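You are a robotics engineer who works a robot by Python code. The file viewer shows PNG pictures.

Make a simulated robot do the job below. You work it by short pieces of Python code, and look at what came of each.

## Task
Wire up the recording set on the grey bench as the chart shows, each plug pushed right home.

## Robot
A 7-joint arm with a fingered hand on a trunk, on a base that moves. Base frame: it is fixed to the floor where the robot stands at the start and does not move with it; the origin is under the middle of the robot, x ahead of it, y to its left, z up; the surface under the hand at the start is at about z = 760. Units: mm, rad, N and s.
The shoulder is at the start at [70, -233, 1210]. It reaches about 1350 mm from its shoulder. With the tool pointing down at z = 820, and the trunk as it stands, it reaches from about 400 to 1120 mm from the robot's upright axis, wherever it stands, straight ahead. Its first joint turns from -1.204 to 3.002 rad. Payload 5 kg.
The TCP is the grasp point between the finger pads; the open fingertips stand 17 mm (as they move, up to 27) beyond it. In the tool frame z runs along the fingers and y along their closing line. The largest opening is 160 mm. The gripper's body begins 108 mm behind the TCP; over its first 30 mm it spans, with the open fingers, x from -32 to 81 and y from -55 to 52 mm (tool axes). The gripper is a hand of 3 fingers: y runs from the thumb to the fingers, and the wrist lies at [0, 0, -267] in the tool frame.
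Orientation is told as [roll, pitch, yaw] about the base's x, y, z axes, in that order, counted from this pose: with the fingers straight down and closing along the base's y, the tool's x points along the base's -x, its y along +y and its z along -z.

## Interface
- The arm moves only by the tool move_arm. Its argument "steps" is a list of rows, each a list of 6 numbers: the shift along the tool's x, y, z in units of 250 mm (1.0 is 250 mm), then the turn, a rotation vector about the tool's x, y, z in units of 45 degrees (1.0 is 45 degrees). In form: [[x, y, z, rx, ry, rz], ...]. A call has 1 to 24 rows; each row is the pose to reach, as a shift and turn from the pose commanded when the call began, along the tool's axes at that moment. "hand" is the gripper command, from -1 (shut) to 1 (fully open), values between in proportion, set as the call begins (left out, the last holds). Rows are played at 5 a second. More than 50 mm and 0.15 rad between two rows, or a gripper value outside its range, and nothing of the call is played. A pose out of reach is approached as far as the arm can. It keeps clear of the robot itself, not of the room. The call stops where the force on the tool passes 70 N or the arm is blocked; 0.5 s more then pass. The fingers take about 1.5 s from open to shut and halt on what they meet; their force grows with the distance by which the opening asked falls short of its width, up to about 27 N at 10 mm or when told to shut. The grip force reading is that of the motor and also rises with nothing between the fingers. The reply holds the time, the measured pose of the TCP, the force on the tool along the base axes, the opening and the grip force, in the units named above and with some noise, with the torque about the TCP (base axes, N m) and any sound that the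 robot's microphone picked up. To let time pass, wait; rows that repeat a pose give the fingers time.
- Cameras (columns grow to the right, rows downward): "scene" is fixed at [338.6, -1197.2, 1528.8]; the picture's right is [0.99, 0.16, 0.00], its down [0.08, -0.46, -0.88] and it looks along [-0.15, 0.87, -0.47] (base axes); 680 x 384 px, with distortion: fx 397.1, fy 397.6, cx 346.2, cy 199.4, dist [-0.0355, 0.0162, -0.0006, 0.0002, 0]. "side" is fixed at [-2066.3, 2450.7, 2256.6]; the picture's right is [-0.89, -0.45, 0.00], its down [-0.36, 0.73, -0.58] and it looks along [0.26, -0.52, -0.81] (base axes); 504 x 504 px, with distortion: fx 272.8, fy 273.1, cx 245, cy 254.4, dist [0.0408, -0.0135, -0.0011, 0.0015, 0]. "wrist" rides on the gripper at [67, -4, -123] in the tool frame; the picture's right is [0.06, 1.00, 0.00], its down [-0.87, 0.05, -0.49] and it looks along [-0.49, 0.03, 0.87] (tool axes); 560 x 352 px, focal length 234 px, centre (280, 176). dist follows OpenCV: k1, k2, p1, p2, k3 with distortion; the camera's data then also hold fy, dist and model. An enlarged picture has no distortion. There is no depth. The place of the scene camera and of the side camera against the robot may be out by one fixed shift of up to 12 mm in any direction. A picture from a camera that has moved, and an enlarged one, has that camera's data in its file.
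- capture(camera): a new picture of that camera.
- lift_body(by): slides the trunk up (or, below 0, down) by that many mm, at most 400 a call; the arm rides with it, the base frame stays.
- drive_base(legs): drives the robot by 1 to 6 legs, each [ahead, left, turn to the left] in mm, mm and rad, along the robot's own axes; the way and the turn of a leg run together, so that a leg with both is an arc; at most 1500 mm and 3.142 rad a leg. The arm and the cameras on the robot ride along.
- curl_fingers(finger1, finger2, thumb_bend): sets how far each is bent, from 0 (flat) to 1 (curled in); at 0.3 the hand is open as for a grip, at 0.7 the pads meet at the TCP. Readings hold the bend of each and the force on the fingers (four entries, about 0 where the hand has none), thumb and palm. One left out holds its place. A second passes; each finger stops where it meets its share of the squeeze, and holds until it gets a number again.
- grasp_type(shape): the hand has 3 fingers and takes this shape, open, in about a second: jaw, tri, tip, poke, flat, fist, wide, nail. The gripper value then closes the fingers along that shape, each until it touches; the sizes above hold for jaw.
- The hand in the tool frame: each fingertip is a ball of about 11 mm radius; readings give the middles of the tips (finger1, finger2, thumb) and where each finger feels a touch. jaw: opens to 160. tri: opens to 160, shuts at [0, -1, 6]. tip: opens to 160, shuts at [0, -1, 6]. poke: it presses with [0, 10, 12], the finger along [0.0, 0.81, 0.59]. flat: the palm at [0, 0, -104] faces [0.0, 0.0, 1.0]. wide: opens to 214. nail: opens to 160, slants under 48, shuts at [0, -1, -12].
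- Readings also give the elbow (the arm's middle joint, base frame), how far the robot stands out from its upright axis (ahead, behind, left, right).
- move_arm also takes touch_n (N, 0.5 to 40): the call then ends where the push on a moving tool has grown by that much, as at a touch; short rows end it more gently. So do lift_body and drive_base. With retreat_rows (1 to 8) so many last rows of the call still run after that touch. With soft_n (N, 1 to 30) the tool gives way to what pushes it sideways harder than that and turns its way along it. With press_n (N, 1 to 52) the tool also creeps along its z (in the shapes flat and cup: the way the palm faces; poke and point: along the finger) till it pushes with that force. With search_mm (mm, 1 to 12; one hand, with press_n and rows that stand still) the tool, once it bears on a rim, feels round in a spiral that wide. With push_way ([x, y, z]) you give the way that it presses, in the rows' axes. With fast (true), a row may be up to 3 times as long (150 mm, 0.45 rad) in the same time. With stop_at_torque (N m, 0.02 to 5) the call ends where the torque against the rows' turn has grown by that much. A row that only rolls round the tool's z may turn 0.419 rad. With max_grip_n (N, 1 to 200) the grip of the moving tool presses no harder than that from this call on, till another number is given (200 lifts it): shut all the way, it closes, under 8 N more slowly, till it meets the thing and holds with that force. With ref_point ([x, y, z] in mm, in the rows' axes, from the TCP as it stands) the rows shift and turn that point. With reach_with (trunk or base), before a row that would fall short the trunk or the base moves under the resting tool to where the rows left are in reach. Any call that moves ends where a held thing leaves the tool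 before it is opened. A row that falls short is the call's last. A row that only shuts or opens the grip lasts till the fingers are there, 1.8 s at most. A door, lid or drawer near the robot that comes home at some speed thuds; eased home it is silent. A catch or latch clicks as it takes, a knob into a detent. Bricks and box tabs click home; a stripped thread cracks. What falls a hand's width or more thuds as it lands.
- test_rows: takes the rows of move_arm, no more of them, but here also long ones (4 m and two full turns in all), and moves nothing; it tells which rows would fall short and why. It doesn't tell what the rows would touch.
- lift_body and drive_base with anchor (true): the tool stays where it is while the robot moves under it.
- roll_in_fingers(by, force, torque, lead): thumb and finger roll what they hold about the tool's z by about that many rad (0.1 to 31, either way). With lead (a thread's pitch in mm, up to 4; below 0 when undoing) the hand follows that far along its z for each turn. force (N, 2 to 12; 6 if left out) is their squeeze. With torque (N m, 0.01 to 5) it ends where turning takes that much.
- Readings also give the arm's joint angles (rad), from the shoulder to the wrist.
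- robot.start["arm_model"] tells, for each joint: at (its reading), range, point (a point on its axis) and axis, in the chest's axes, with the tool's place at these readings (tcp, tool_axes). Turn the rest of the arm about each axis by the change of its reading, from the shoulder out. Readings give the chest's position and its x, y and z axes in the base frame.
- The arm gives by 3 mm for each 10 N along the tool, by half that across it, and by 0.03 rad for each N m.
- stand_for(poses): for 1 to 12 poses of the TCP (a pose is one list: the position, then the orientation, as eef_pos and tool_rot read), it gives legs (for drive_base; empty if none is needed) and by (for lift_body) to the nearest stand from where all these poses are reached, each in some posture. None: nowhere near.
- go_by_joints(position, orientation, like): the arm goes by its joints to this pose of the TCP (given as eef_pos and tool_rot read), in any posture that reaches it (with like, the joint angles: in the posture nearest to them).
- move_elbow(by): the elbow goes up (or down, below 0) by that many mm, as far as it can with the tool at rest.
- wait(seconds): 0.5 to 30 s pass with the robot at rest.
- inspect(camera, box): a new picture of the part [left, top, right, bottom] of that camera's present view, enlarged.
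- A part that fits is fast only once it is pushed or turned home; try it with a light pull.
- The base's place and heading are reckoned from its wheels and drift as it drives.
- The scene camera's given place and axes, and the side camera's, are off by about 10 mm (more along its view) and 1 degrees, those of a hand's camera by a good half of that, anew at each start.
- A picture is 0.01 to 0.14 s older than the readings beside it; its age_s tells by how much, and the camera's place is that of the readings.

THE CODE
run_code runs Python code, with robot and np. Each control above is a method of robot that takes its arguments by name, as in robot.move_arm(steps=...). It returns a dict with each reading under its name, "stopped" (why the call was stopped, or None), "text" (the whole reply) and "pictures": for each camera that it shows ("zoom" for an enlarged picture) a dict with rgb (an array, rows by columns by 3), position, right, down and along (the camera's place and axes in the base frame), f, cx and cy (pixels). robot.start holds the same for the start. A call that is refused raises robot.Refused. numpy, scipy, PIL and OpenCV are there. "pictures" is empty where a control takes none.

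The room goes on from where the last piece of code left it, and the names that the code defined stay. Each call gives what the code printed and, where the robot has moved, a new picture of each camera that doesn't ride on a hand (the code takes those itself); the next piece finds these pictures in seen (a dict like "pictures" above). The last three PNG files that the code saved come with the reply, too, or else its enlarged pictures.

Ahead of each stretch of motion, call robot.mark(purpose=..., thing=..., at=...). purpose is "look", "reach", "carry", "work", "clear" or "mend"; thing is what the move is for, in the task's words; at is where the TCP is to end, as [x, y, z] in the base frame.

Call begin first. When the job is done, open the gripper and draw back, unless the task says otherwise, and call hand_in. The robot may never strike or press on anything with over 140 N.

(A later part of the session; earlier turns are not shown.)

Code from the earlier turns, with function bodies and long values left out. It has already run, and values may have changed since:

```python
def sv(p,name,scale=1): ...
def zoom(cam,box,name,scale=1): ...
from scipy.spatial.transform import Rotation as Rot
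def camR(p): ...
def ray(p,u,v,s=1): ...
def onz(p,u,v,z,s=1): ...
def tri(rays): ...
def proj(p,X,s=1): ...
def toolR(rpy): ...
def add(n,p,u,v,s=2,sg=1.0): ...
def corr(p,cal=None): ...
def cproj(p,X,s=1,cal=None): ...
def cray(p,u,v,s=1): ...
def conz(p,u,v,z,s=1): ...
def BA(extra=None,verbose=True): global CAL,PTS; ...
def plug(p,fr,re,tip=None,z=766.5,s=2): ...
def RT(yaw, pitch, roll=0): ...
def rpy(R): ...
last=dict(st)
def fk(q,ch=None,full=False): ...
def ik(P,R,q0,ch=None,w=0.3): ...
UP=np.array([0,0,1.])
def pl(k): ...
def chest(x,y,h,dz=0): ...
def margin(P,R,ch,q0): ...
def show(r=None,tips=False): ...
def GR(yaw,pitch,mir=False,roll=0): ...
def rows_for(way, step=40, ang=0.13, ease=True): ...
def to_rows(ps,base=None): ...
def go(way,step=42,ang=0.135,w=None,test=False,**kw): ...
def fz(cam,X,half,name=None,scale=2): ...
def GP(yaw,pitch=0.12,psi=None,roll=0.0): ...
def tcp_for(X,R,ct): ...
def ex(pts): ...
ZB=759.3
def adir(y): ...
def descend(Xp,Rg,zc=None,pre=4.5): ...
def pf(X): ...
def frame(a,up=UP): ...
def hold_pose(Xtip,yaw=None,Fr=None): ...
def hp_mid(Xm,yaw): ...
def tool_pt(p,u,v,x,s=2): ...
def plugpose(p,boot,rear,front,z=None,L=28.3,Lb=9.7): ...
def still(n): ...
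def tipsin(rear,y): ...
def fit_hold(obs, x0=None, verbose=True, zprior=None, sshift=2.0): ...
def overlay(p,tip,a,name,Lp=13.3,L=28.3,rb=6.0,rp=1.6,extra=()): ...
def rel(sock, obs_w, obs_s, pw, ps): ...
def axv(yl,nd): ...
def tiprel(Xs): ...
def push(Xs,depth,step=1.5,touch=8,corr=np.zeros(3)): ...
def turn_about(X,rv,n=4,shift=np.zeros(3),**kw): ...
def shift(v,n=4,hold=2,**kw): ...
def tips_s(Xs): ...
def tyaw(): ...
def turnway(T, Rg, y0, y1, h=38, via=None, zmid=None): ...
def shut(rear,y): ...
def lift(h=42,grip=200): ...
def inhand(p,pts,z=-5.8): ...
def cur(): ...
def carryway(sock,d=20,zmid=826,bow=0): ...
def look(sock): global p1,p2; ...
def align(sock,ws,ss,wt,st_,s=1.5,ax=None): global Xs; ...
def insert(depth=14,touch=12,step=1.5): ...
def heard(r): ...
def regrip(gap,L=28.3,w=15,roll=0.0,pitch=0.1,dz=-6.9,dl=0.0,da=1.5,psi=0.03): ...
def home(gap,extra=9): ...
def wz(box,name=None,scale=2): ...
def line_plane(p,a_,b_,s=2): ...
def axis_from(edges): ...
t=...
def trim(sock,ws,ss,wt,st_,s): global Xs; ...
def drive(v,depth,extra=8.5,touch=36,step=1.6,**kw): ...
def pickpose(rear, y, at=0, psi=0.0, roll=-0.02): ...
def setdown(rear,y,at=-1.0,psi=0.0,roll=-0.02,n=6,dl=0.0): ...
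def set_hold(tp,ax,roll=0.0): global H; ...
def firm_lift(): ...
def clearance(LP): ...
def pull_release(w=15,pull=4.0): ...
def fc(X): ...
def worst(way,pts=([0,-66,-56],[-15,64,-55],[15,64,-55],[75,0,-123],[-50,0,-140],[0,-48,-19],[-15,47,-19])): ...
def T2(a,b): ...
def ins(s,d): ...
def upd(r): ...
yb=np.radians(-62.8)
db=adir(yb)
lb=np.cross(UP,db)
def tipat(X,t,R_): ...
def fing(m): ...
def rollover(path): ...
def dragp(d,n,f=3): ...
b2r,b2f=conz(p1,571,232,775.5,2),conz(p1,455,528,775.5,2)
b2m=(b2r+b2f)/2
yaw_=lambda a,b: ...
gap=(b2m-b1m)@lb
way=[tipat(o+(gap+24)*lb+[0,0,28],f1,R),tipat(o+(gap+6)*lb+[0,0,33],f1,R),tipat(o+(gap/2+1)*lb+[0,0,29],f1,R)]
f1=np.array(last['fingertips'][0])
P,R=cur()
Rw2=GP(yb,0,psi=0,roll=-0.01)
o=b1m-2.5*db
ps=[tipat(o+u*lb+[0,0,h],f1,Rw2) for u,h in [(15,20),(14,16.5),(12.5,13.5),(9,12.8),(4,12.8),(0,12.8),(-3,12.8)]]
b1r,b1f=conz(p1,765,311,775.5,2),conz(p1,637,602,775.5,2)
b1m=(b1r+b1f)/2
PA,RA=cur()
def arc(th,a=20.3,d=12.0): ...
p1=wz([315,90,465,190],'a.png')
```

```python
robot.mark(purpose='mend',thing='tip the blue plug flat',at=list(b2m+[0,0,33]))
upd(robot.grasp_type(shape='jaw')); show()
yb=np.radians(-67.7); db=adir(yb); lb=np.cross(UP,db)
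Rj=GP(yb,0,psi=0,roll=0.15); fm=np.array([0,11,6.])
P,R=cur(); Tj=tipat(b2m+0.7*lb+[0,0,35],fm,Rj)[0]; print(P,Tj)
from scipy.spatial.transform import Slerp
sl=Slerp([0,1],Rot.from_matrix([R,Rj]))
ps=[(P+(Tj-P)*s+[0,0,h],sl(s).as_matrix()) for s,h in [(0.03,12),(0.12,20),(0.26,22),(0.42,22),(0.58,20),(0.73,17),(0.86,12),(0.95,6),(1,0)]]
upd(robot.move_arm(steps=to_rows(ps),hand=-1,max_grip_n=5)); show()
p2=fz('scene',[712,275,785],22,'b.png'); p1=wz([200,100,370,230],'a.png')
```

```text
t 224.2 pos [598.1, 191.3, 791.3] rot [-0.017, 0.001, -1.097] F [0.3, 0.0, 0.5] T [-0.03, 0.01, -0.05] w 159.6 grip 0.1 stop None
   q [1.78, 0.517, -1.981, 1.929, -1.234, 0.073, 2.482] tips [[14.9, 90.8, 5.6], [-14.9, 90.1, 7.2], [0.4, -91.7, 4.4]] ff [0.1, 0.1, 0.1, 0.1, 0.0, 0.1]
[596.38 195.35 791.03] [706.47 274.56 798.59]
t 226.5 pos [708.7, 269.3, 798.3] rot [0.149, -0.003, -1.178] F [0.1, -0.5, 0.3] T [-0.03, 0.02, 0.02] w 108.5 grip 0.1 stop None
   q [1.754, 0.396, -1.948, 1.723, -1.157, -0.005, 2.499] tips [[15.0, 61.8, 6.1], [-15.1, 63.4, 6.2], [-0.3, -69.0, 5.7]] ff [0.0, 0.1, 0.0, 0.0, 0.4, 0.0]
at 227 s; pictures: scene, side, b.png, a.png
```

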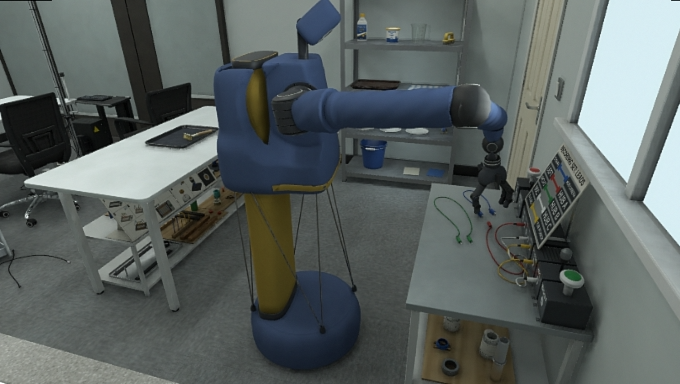

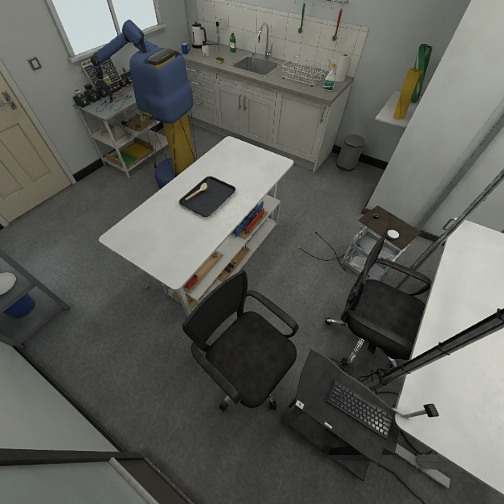

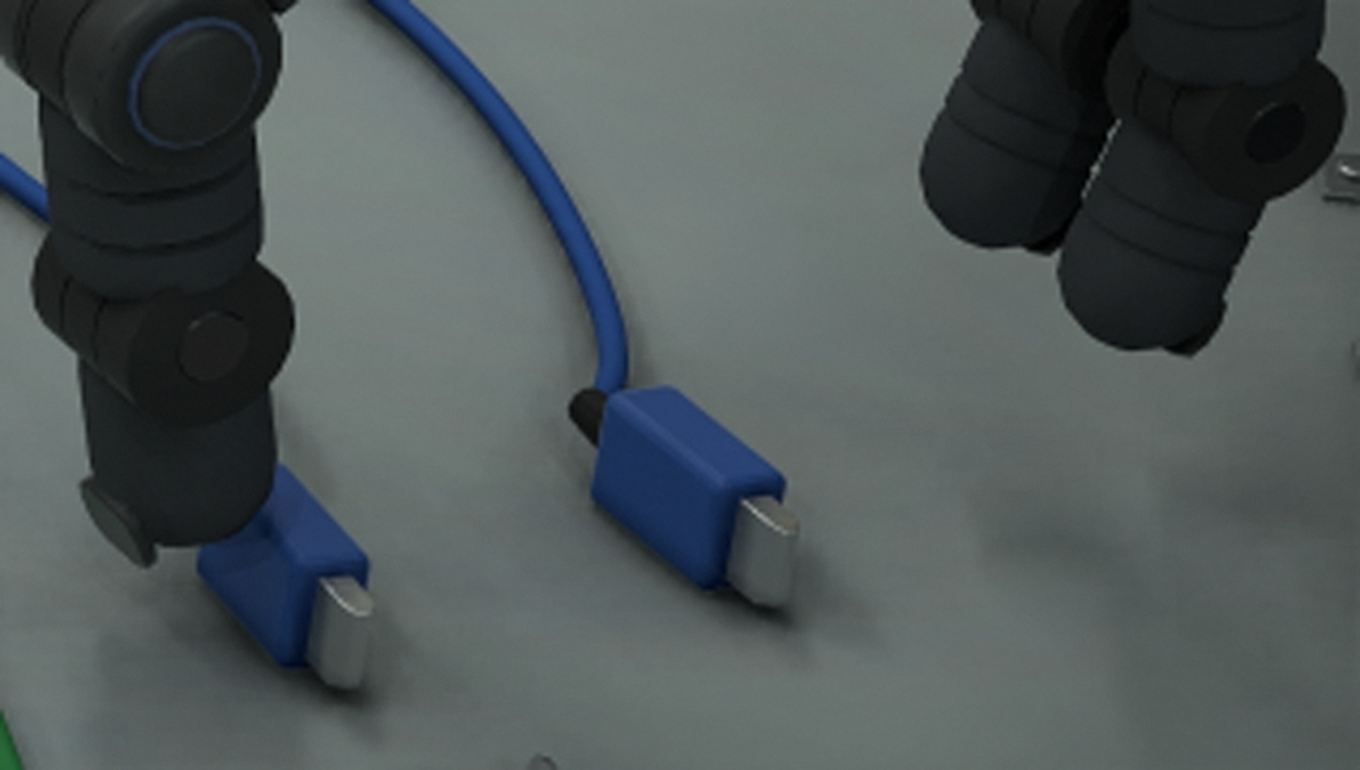

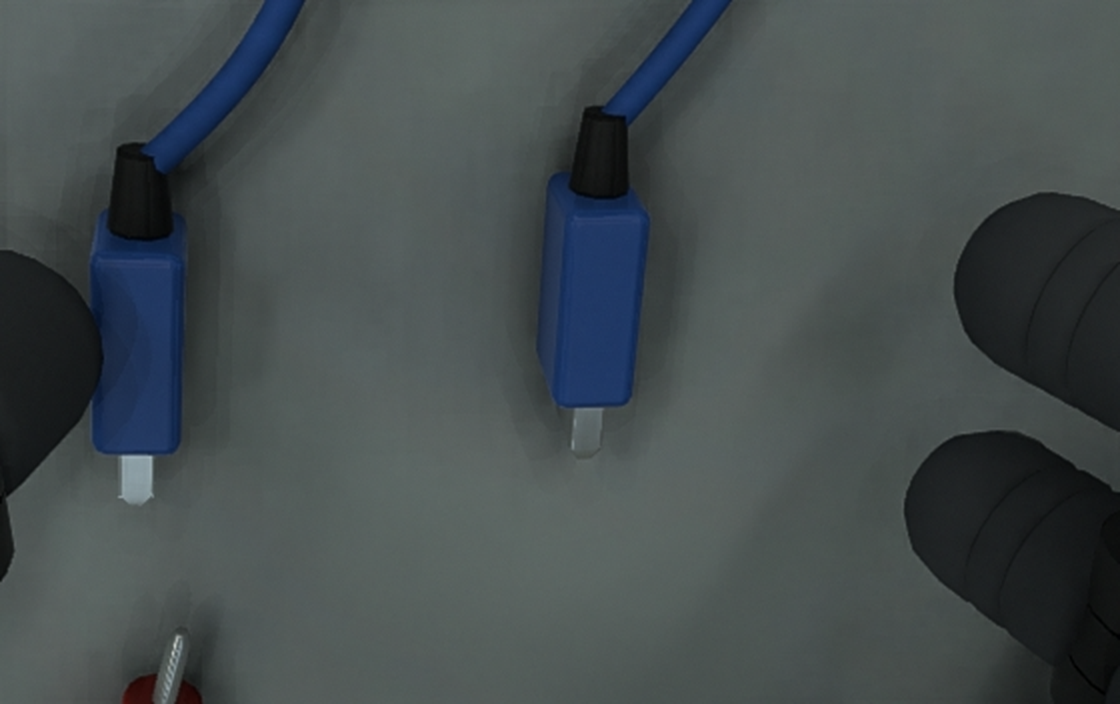

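```python
p2=fz('scene',[712,275,785],22,'b.png'); p1=wz([200,100,370,230],'a.png')
```

```text
at 229 s; pictures: b.png, a.png
```

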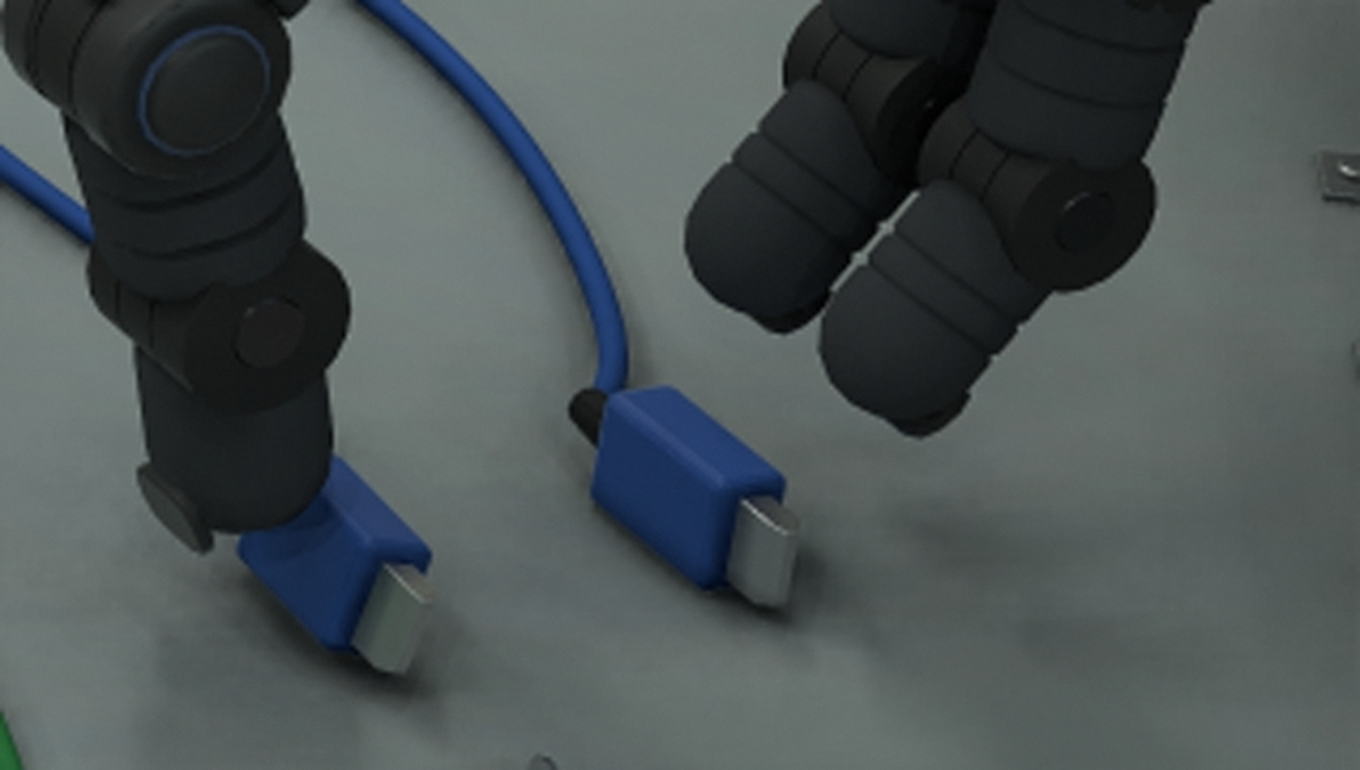

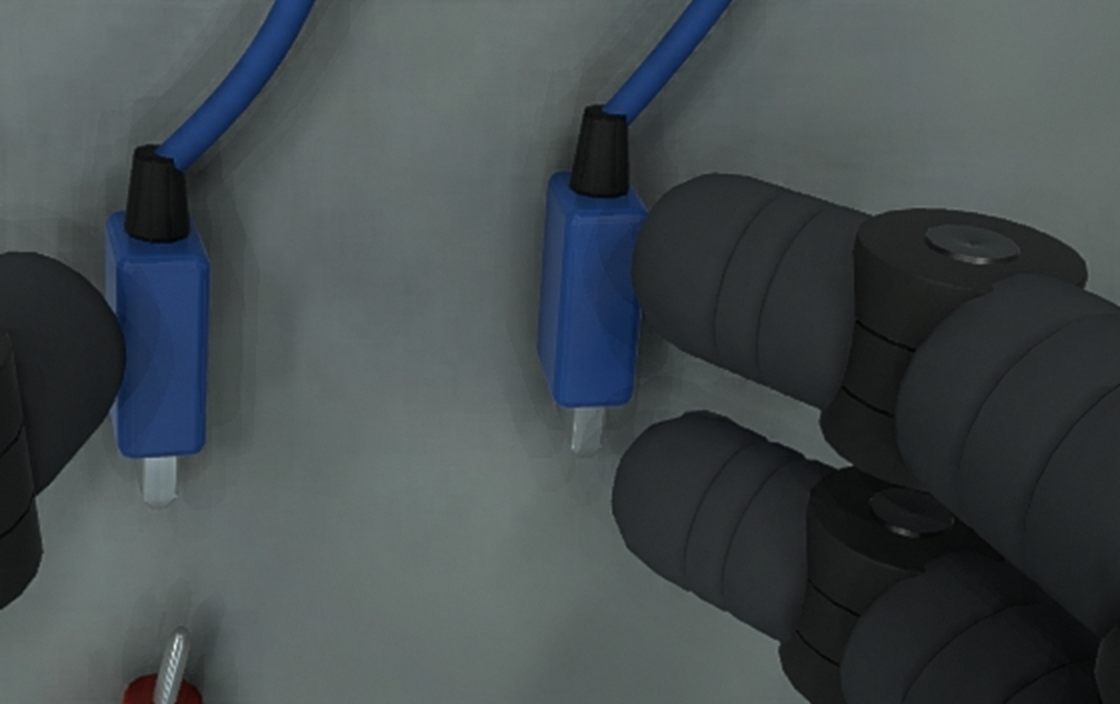

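```python
upd(robot.wait(seconds=0.5)); show(); P,R=cur(); print(last.get('touch'),last['bend'])
p2=fz('scene',[675,255,780],20,'b.png'); p1=wz([170,110,300,220],'a.png')
Xt=P+R@np.array(last['fingertips'][2]); print(Xt-[0,0,ZB]); t=last['touch'][2]
if t: print(frame(db).T@(R@(np.array(t)-last['fingertips'][2])))
```

```text
t 233.3 pos [708.7, 269.1, 798.2] rot [0.15, -0.003, -1.179] F [-0.7, -0.2, 0.6] T [-0.03, 0.01, 0.02] w 0.0 grip 1.1 stop None
   q [1.752, 0.398, -1.948, 1.724, -1.155, -0.007, 2.499] tips [[15.0, 7.7, 5.4], [-15.2, 5.4, 5.7], [-0.2, -13.0, 4.2]] ff [0.0, 0.1, 0.1, 0.0, 0.1, 0.1]
None [0.71, 0.71, 0.7]
[695.12 269.09  32.88]
Traceback (most recent call last):
  File "code109", line 3, in <module>
    Xt=P+R@np.array(last['fingertips'][2]); print(Xt-[0,0,ZB]); t=last['touch'][2]
                                                                  ~~~~^^^^^^^^^
KeyError: 'touch'
at 234 s; pictures: scene, side, b.png, a.png
```

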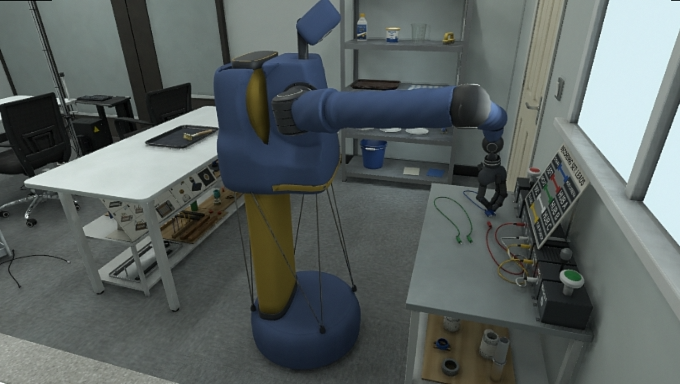

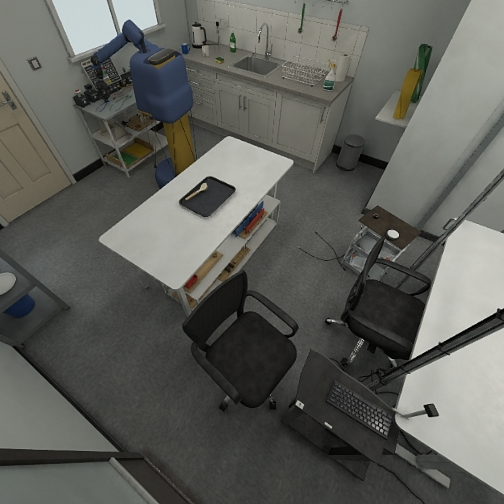

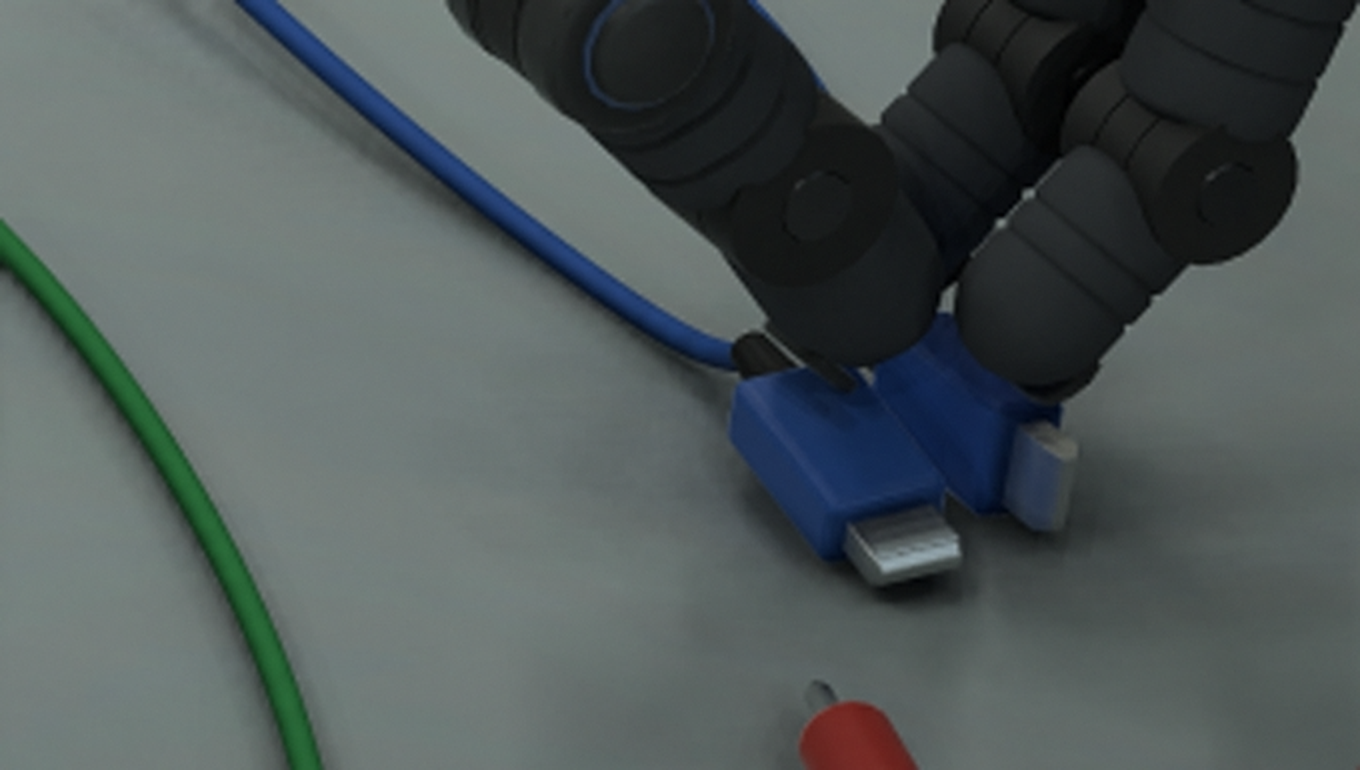

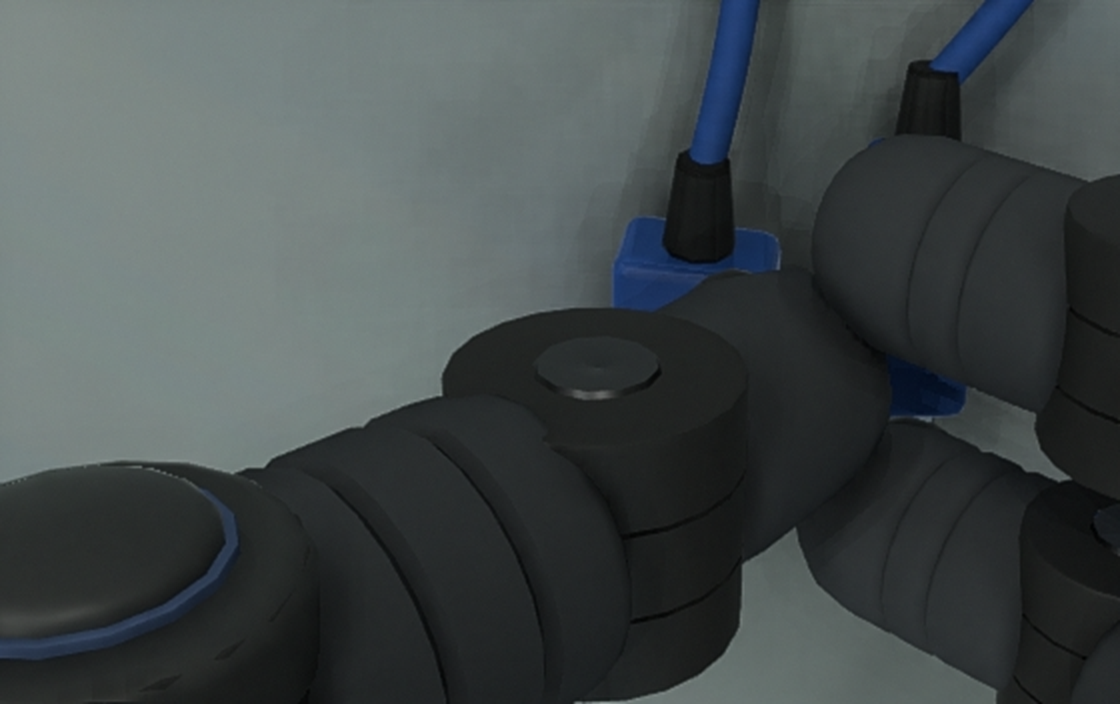

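```python
pz=wz([200,100,370,230],None)
b2r,b2f=conz(pz,607,218,775.5,2),conz(pz,594,404,775.5,2); b2m=(b2r+b2f)/2; b2m[2]=ZB; print(b2m,yaw_(b2r,b2f))
P,R=cur(); fm=(np.array(last['fingertips'][0])+last['fingertips'][1])/2
def fing2(m):
    P,R=cur(); F=frame(db); print('tips (along,left,h)',[F.T@(P+R@np.array(t)-m) for t in last['fingertips']],'touch',[None if t is None else F.T@(P+R@np.array(t)-m) for t in last.get('touch',[])])
fing2(b2m)
go([tipat(b2m-1.5*lb+[0,0,32],fm,R),tipat(b2m-1.5*lb+[0,0,30],fm,R)],step=4); fing2(b2m)
DW=[float(v) for v in cur()[1].T@-UP]
upd(robot.move_arm(steps=still(5),press_n=3,push_way=DW)); show(); fing2(b2m)
p2=fz('scene',[715,275,778],20,'b.png'); p1=wz([200,100,370,230],'a.png')
```

```text
[716.39 277.7  759.3 ] -65.93673168573848
tips (along,left,h) [array([-15.36,  -2.34,  34.76]), array([14.84, -4.5 , 34.18]), array([ -0.11, -22.95,  32.88])] touch []
t 234.5 pos [710.2, 271.2, 793.1] rot [0.15, -0.003, -1.179] F [0.0, 0.7, 0.8] T [-0.01, -0.03, 0.01] w 0.0 grip 5.1 stop None
   q [1.747, 0.394, -1.948, 1.716, -1.154, -0.009, 2.494] tips [[14.8, 3.7, 4.6], [-15.1, 4.8, 5.1], [0.2, -8.9, 4.0]] ff [0.1, 0.0, 0.0, 0.1, 0.0, 0.0]
tips (along,left,h) [array([-15.49,  -4.25,  30.97]), array([14.41, -3.01, 30.68]), array([ -0.86, -16.76,  29.69])] touch []
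t 235.7 pos [710.6, 269.4, 794.1] rot [0.152, -0.003, -1.181] F [-0.7, 0.4, 3.3] T [-0.02, -0.01, -0.02] w 0.0 grip 4.5 stop None
   q [1.745, 0.394, -1.948, 1.714, -1.152, -0.01, 2.494] tips [[14.8, 3.7, 4.6], [-14.1, 3.7, 5.3], [0.2, -8.9, 4.0]] ff [0.0, 0.0, 0.0, 0.0, 0.1, 0.1]
tips (along,left,h) [array([-14.87,  -4.69,  30.33]), array([14.04, -4.51, 29.7 ]), array([ -0.23, -17.2 ,  29.05])] touch []
at 236 s; pictures: scene, side, b.png, a.png
```

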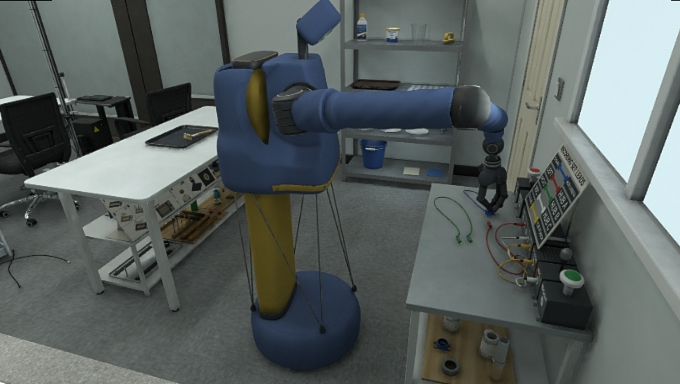

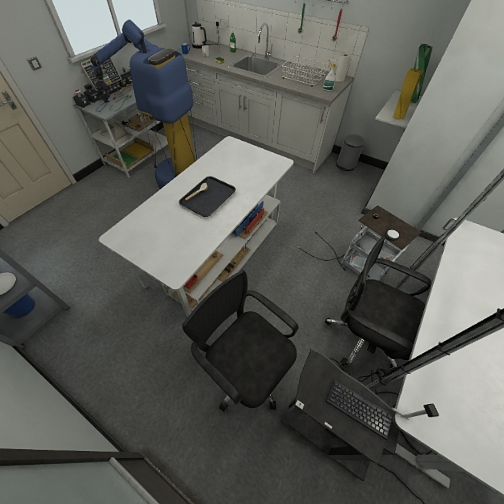

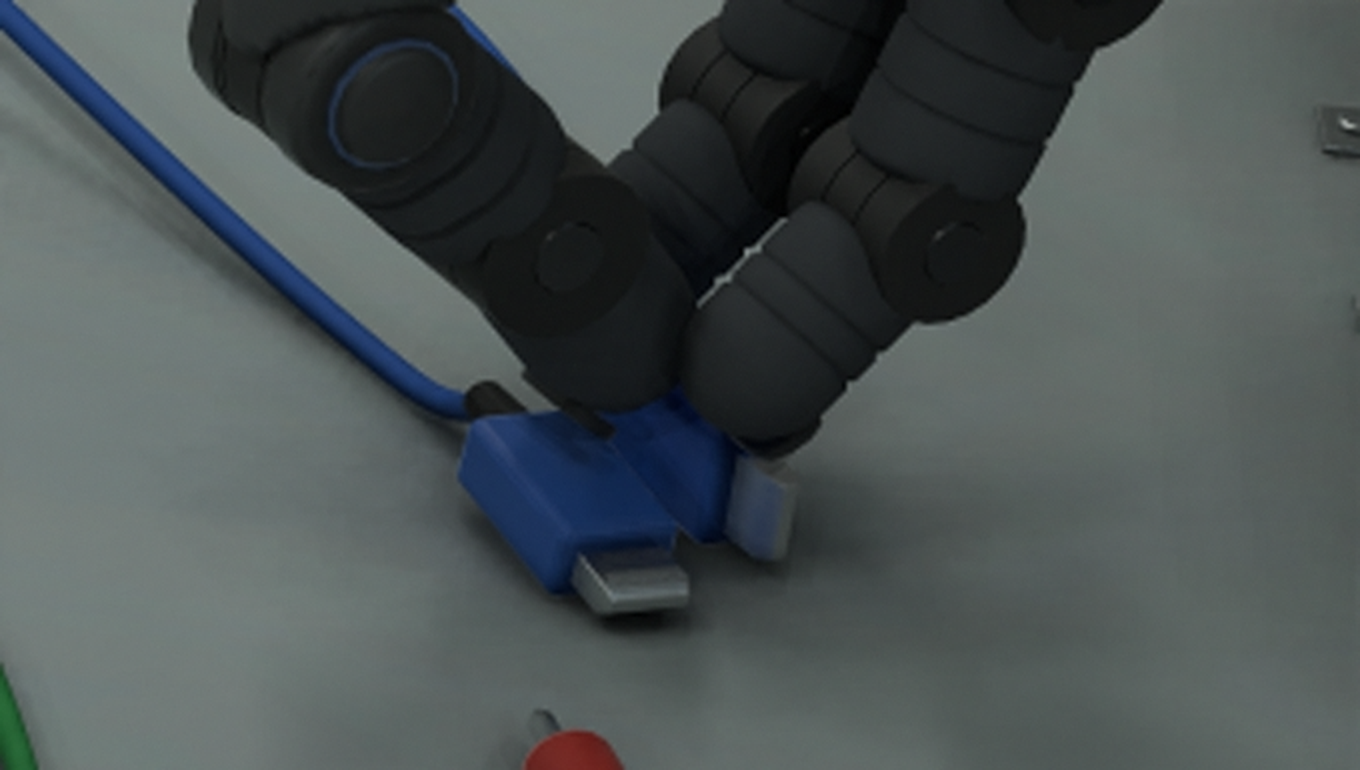

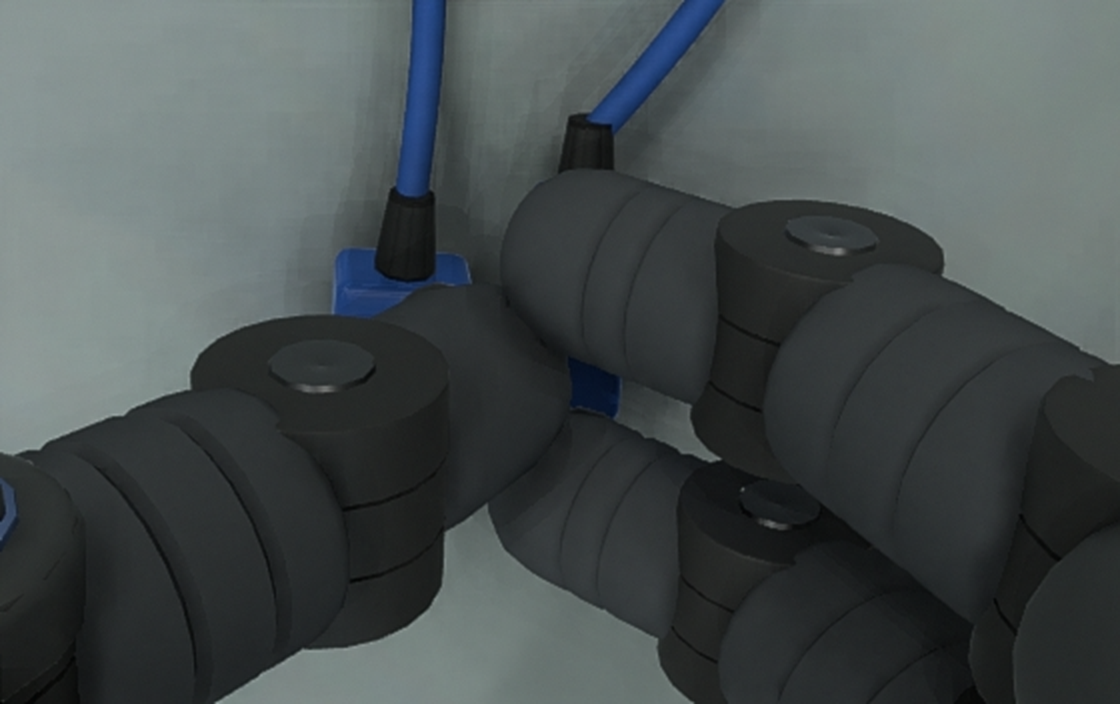

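```python
dragp(14*lb,7); fing2(b2m)
p2=fz('scene',[715,275,778],20,'b.png'); p1=wz([200,100,370,230],'a.png')
```

```text
t 237.6 pos [722.2, 275.4, 794.4] rot [0.15, -0.003, -1.179] F [-0.6, 0.8, 2.8] T [0.0, 0.05, 0.0] w 0.0 grip 4.8 stop None
   q [1.742, 0.379, -1.944, 1.676, -1.155, 0.002, 2.473] tips [[14.8, 3.7, 4.6], [-15.1, 4.4, 5.9], [0.2, -8.9, 4.0]] ff [0.1, 0.0, 0.1, 0.0, 6.3, 0.0]
tips (along,left,h) [array([-15.65,   8.8 ,  31.09]), array([14.25,  9.77, 29.94]), array([-1.01, -3.71, 29.82])] touch [None, None, array([-0.62,  1.9 , 24.19])]
at 238 s; pictures: scene, side, b.png, a.png
```

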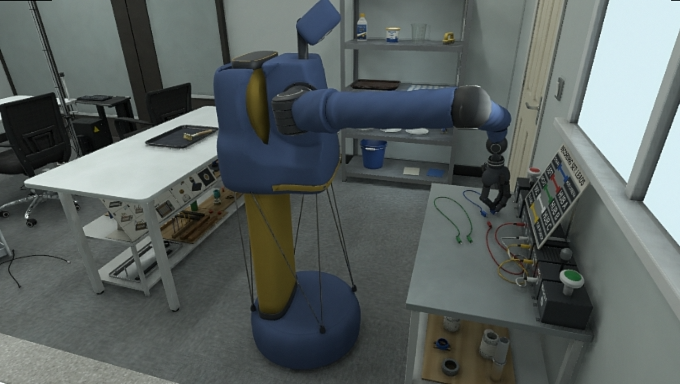

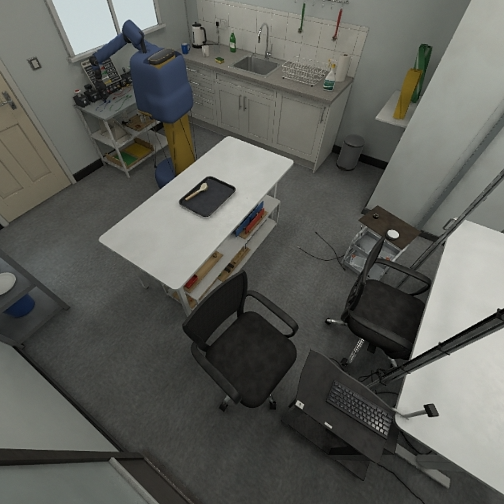

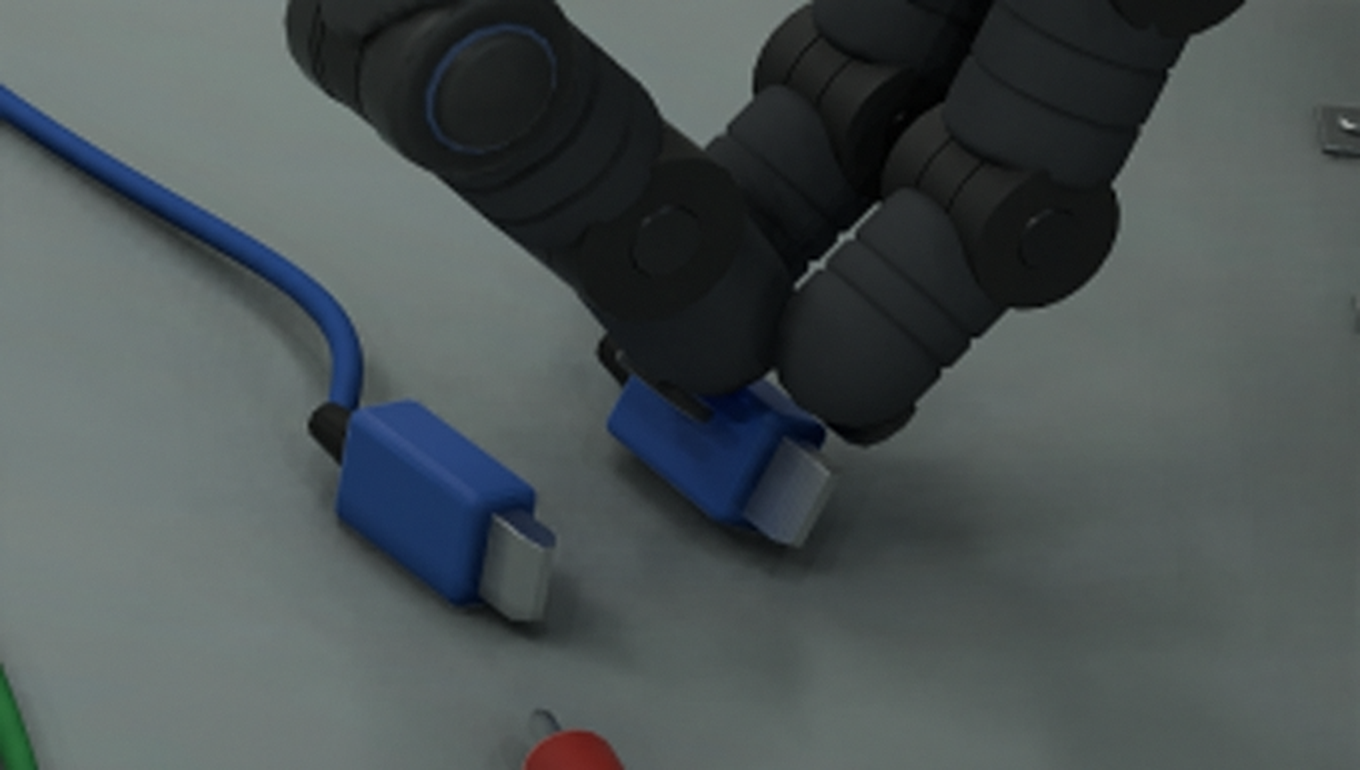

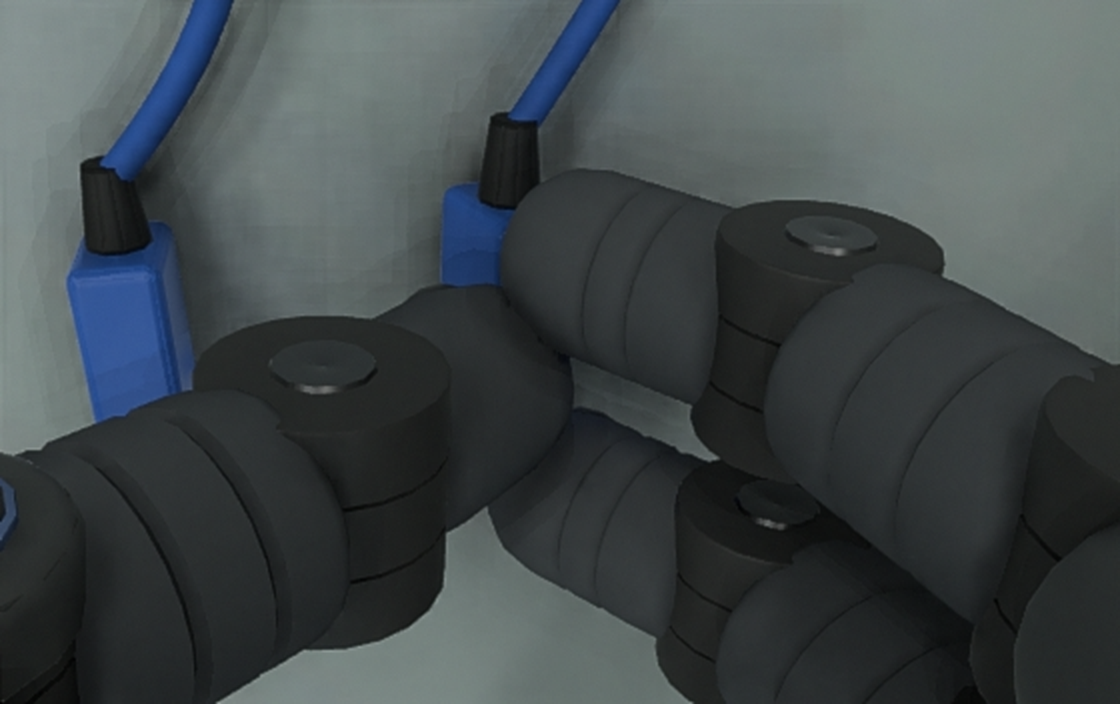

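```python
dragp(9*lb+[0,0,-1.2],6); fing2(b2m)
p2=fz('scene',[715,275,778],20,'b.png'); p1=wz([170,100,370,230],'a.png')
```

```text
t 239.6 pos [730.7, 280.0, 793.9] rot [0.15, -0.003, -1.181] F [0.0, -0.2, 1.8] T [0.0, 0.02, -0.01] w 0.0 grip 4.6 stop None
   q [1.738, 0.368, -1.943, 1.651, -1.155, 0.009, 2.461] tips [[14.8, 3.7, 4.6], [-14.8, 3.3, 4.4], [0.2, -8.9, 4.0]] ff [0.1, 0.0, 0.0, 0.0, 0.0, 0.0]
tips (along,left,h) [array([-15.67,  18.1 ,  29.9 ]), array([13.93, 17.73, 30.07]), array([-1.05,  5.58, 28.63])] touch []
at 240 s; pictures: scene, side, b.png, a.png
```

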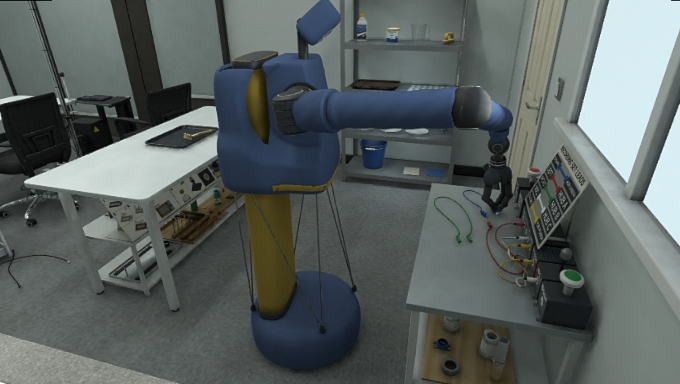

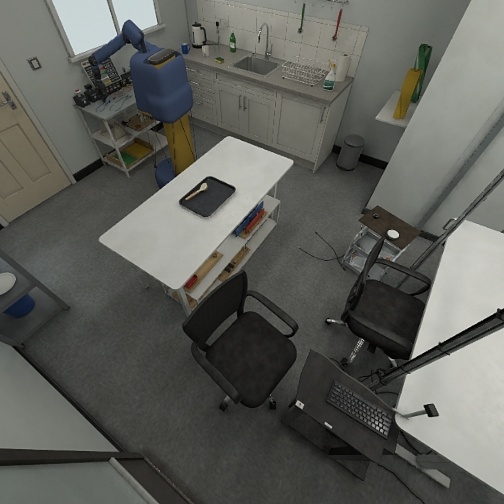

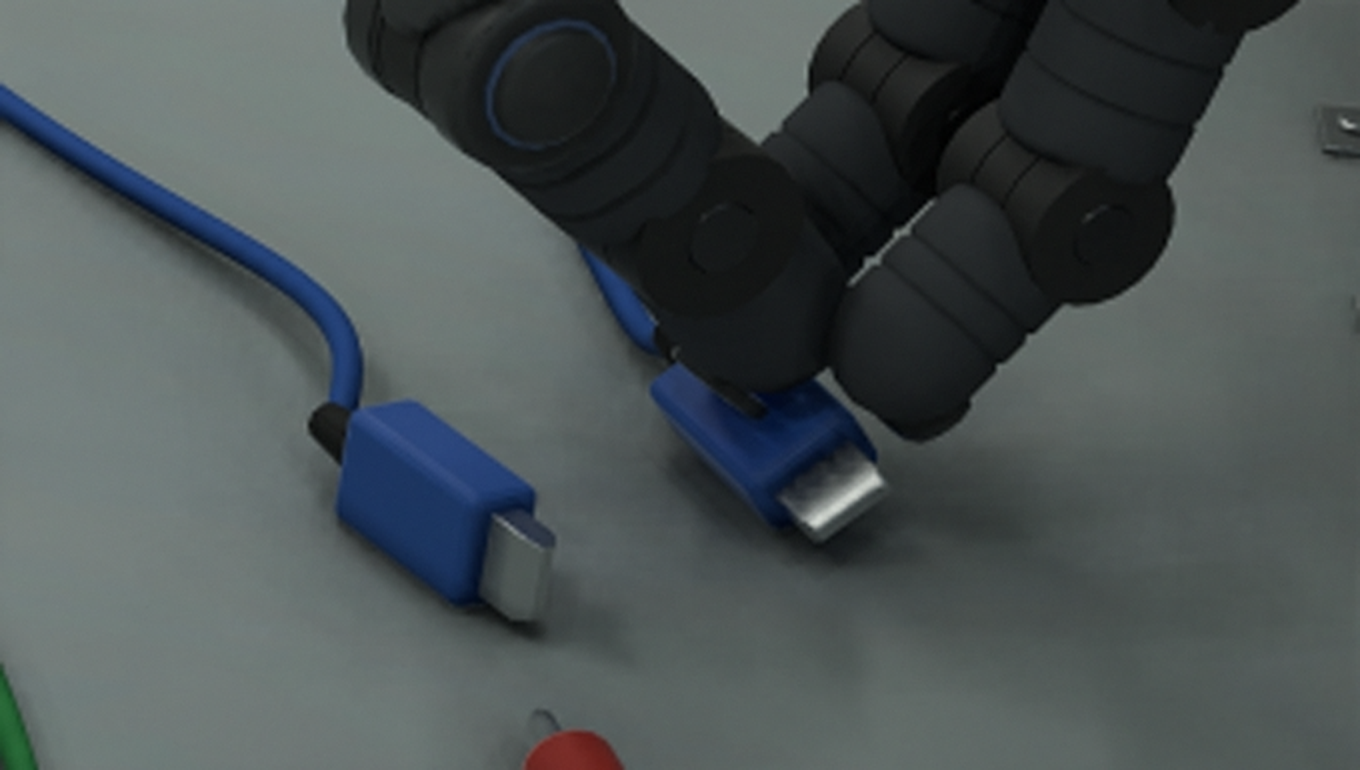

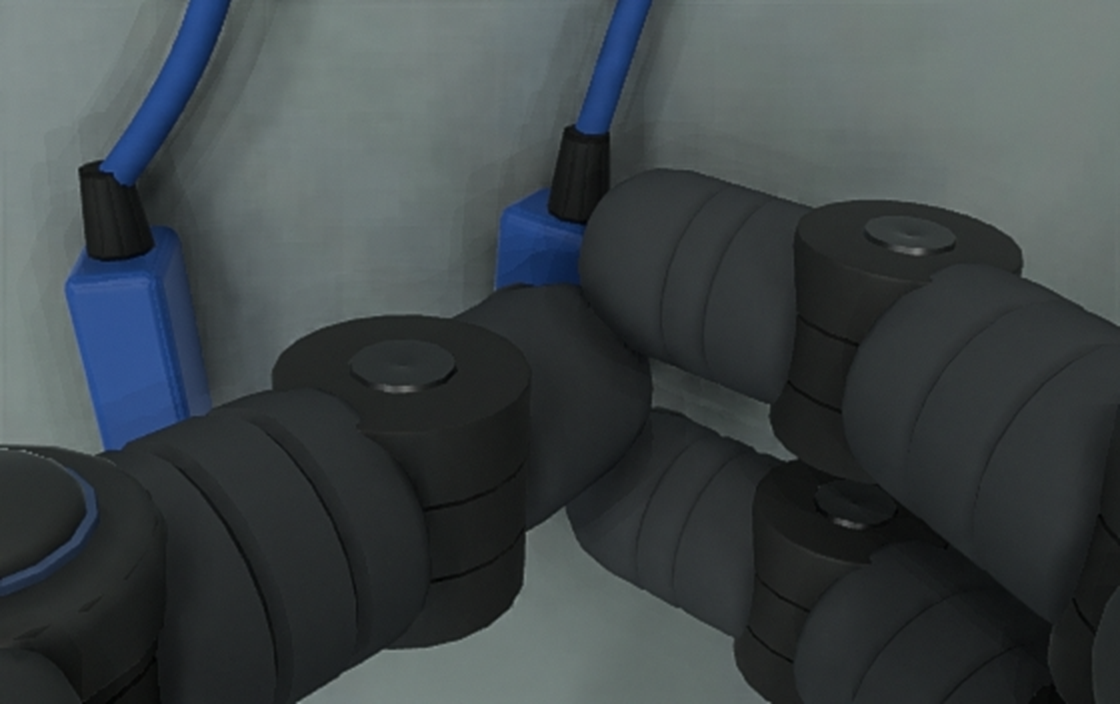

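```python
dragp(10*lb+[0,0,-3.0],7); fing2(b2m)
p2=fz('scene',[715,275,778],20,'b.png'); p1=wz([170,100,370,230],'a.png')
```

```text
t 241.5 pos [739.5, 283.2, 790.5] rot [0.15, -0.001, -1.179] F [-1.2, 1.1, 2.5] T [0.01, 0.03, 0.01] w 0.0 grip 5.2 stop None
   q [1.73, 0.354, -1.943, 1.62, -1.154, 0.014, 2.445] tips [[14.7, 5.9, 5.0], [-14.9, 4.3, 6.3], [0.2, -8.9, 4.0]] ff [0.0, 0.0, 0.1, 0.0, 5.3, 0.0]
tips (along,left,h) [array([-15.97,  29.49,  27.14]), array([13.64, 28.19, 25.64]), array([-1.42, 14.75, 25.94])] touch [None, None, array([-5.53, 18.04, 19.46])]
at 242 s; pictures: scene, side, b.png, a.png
```

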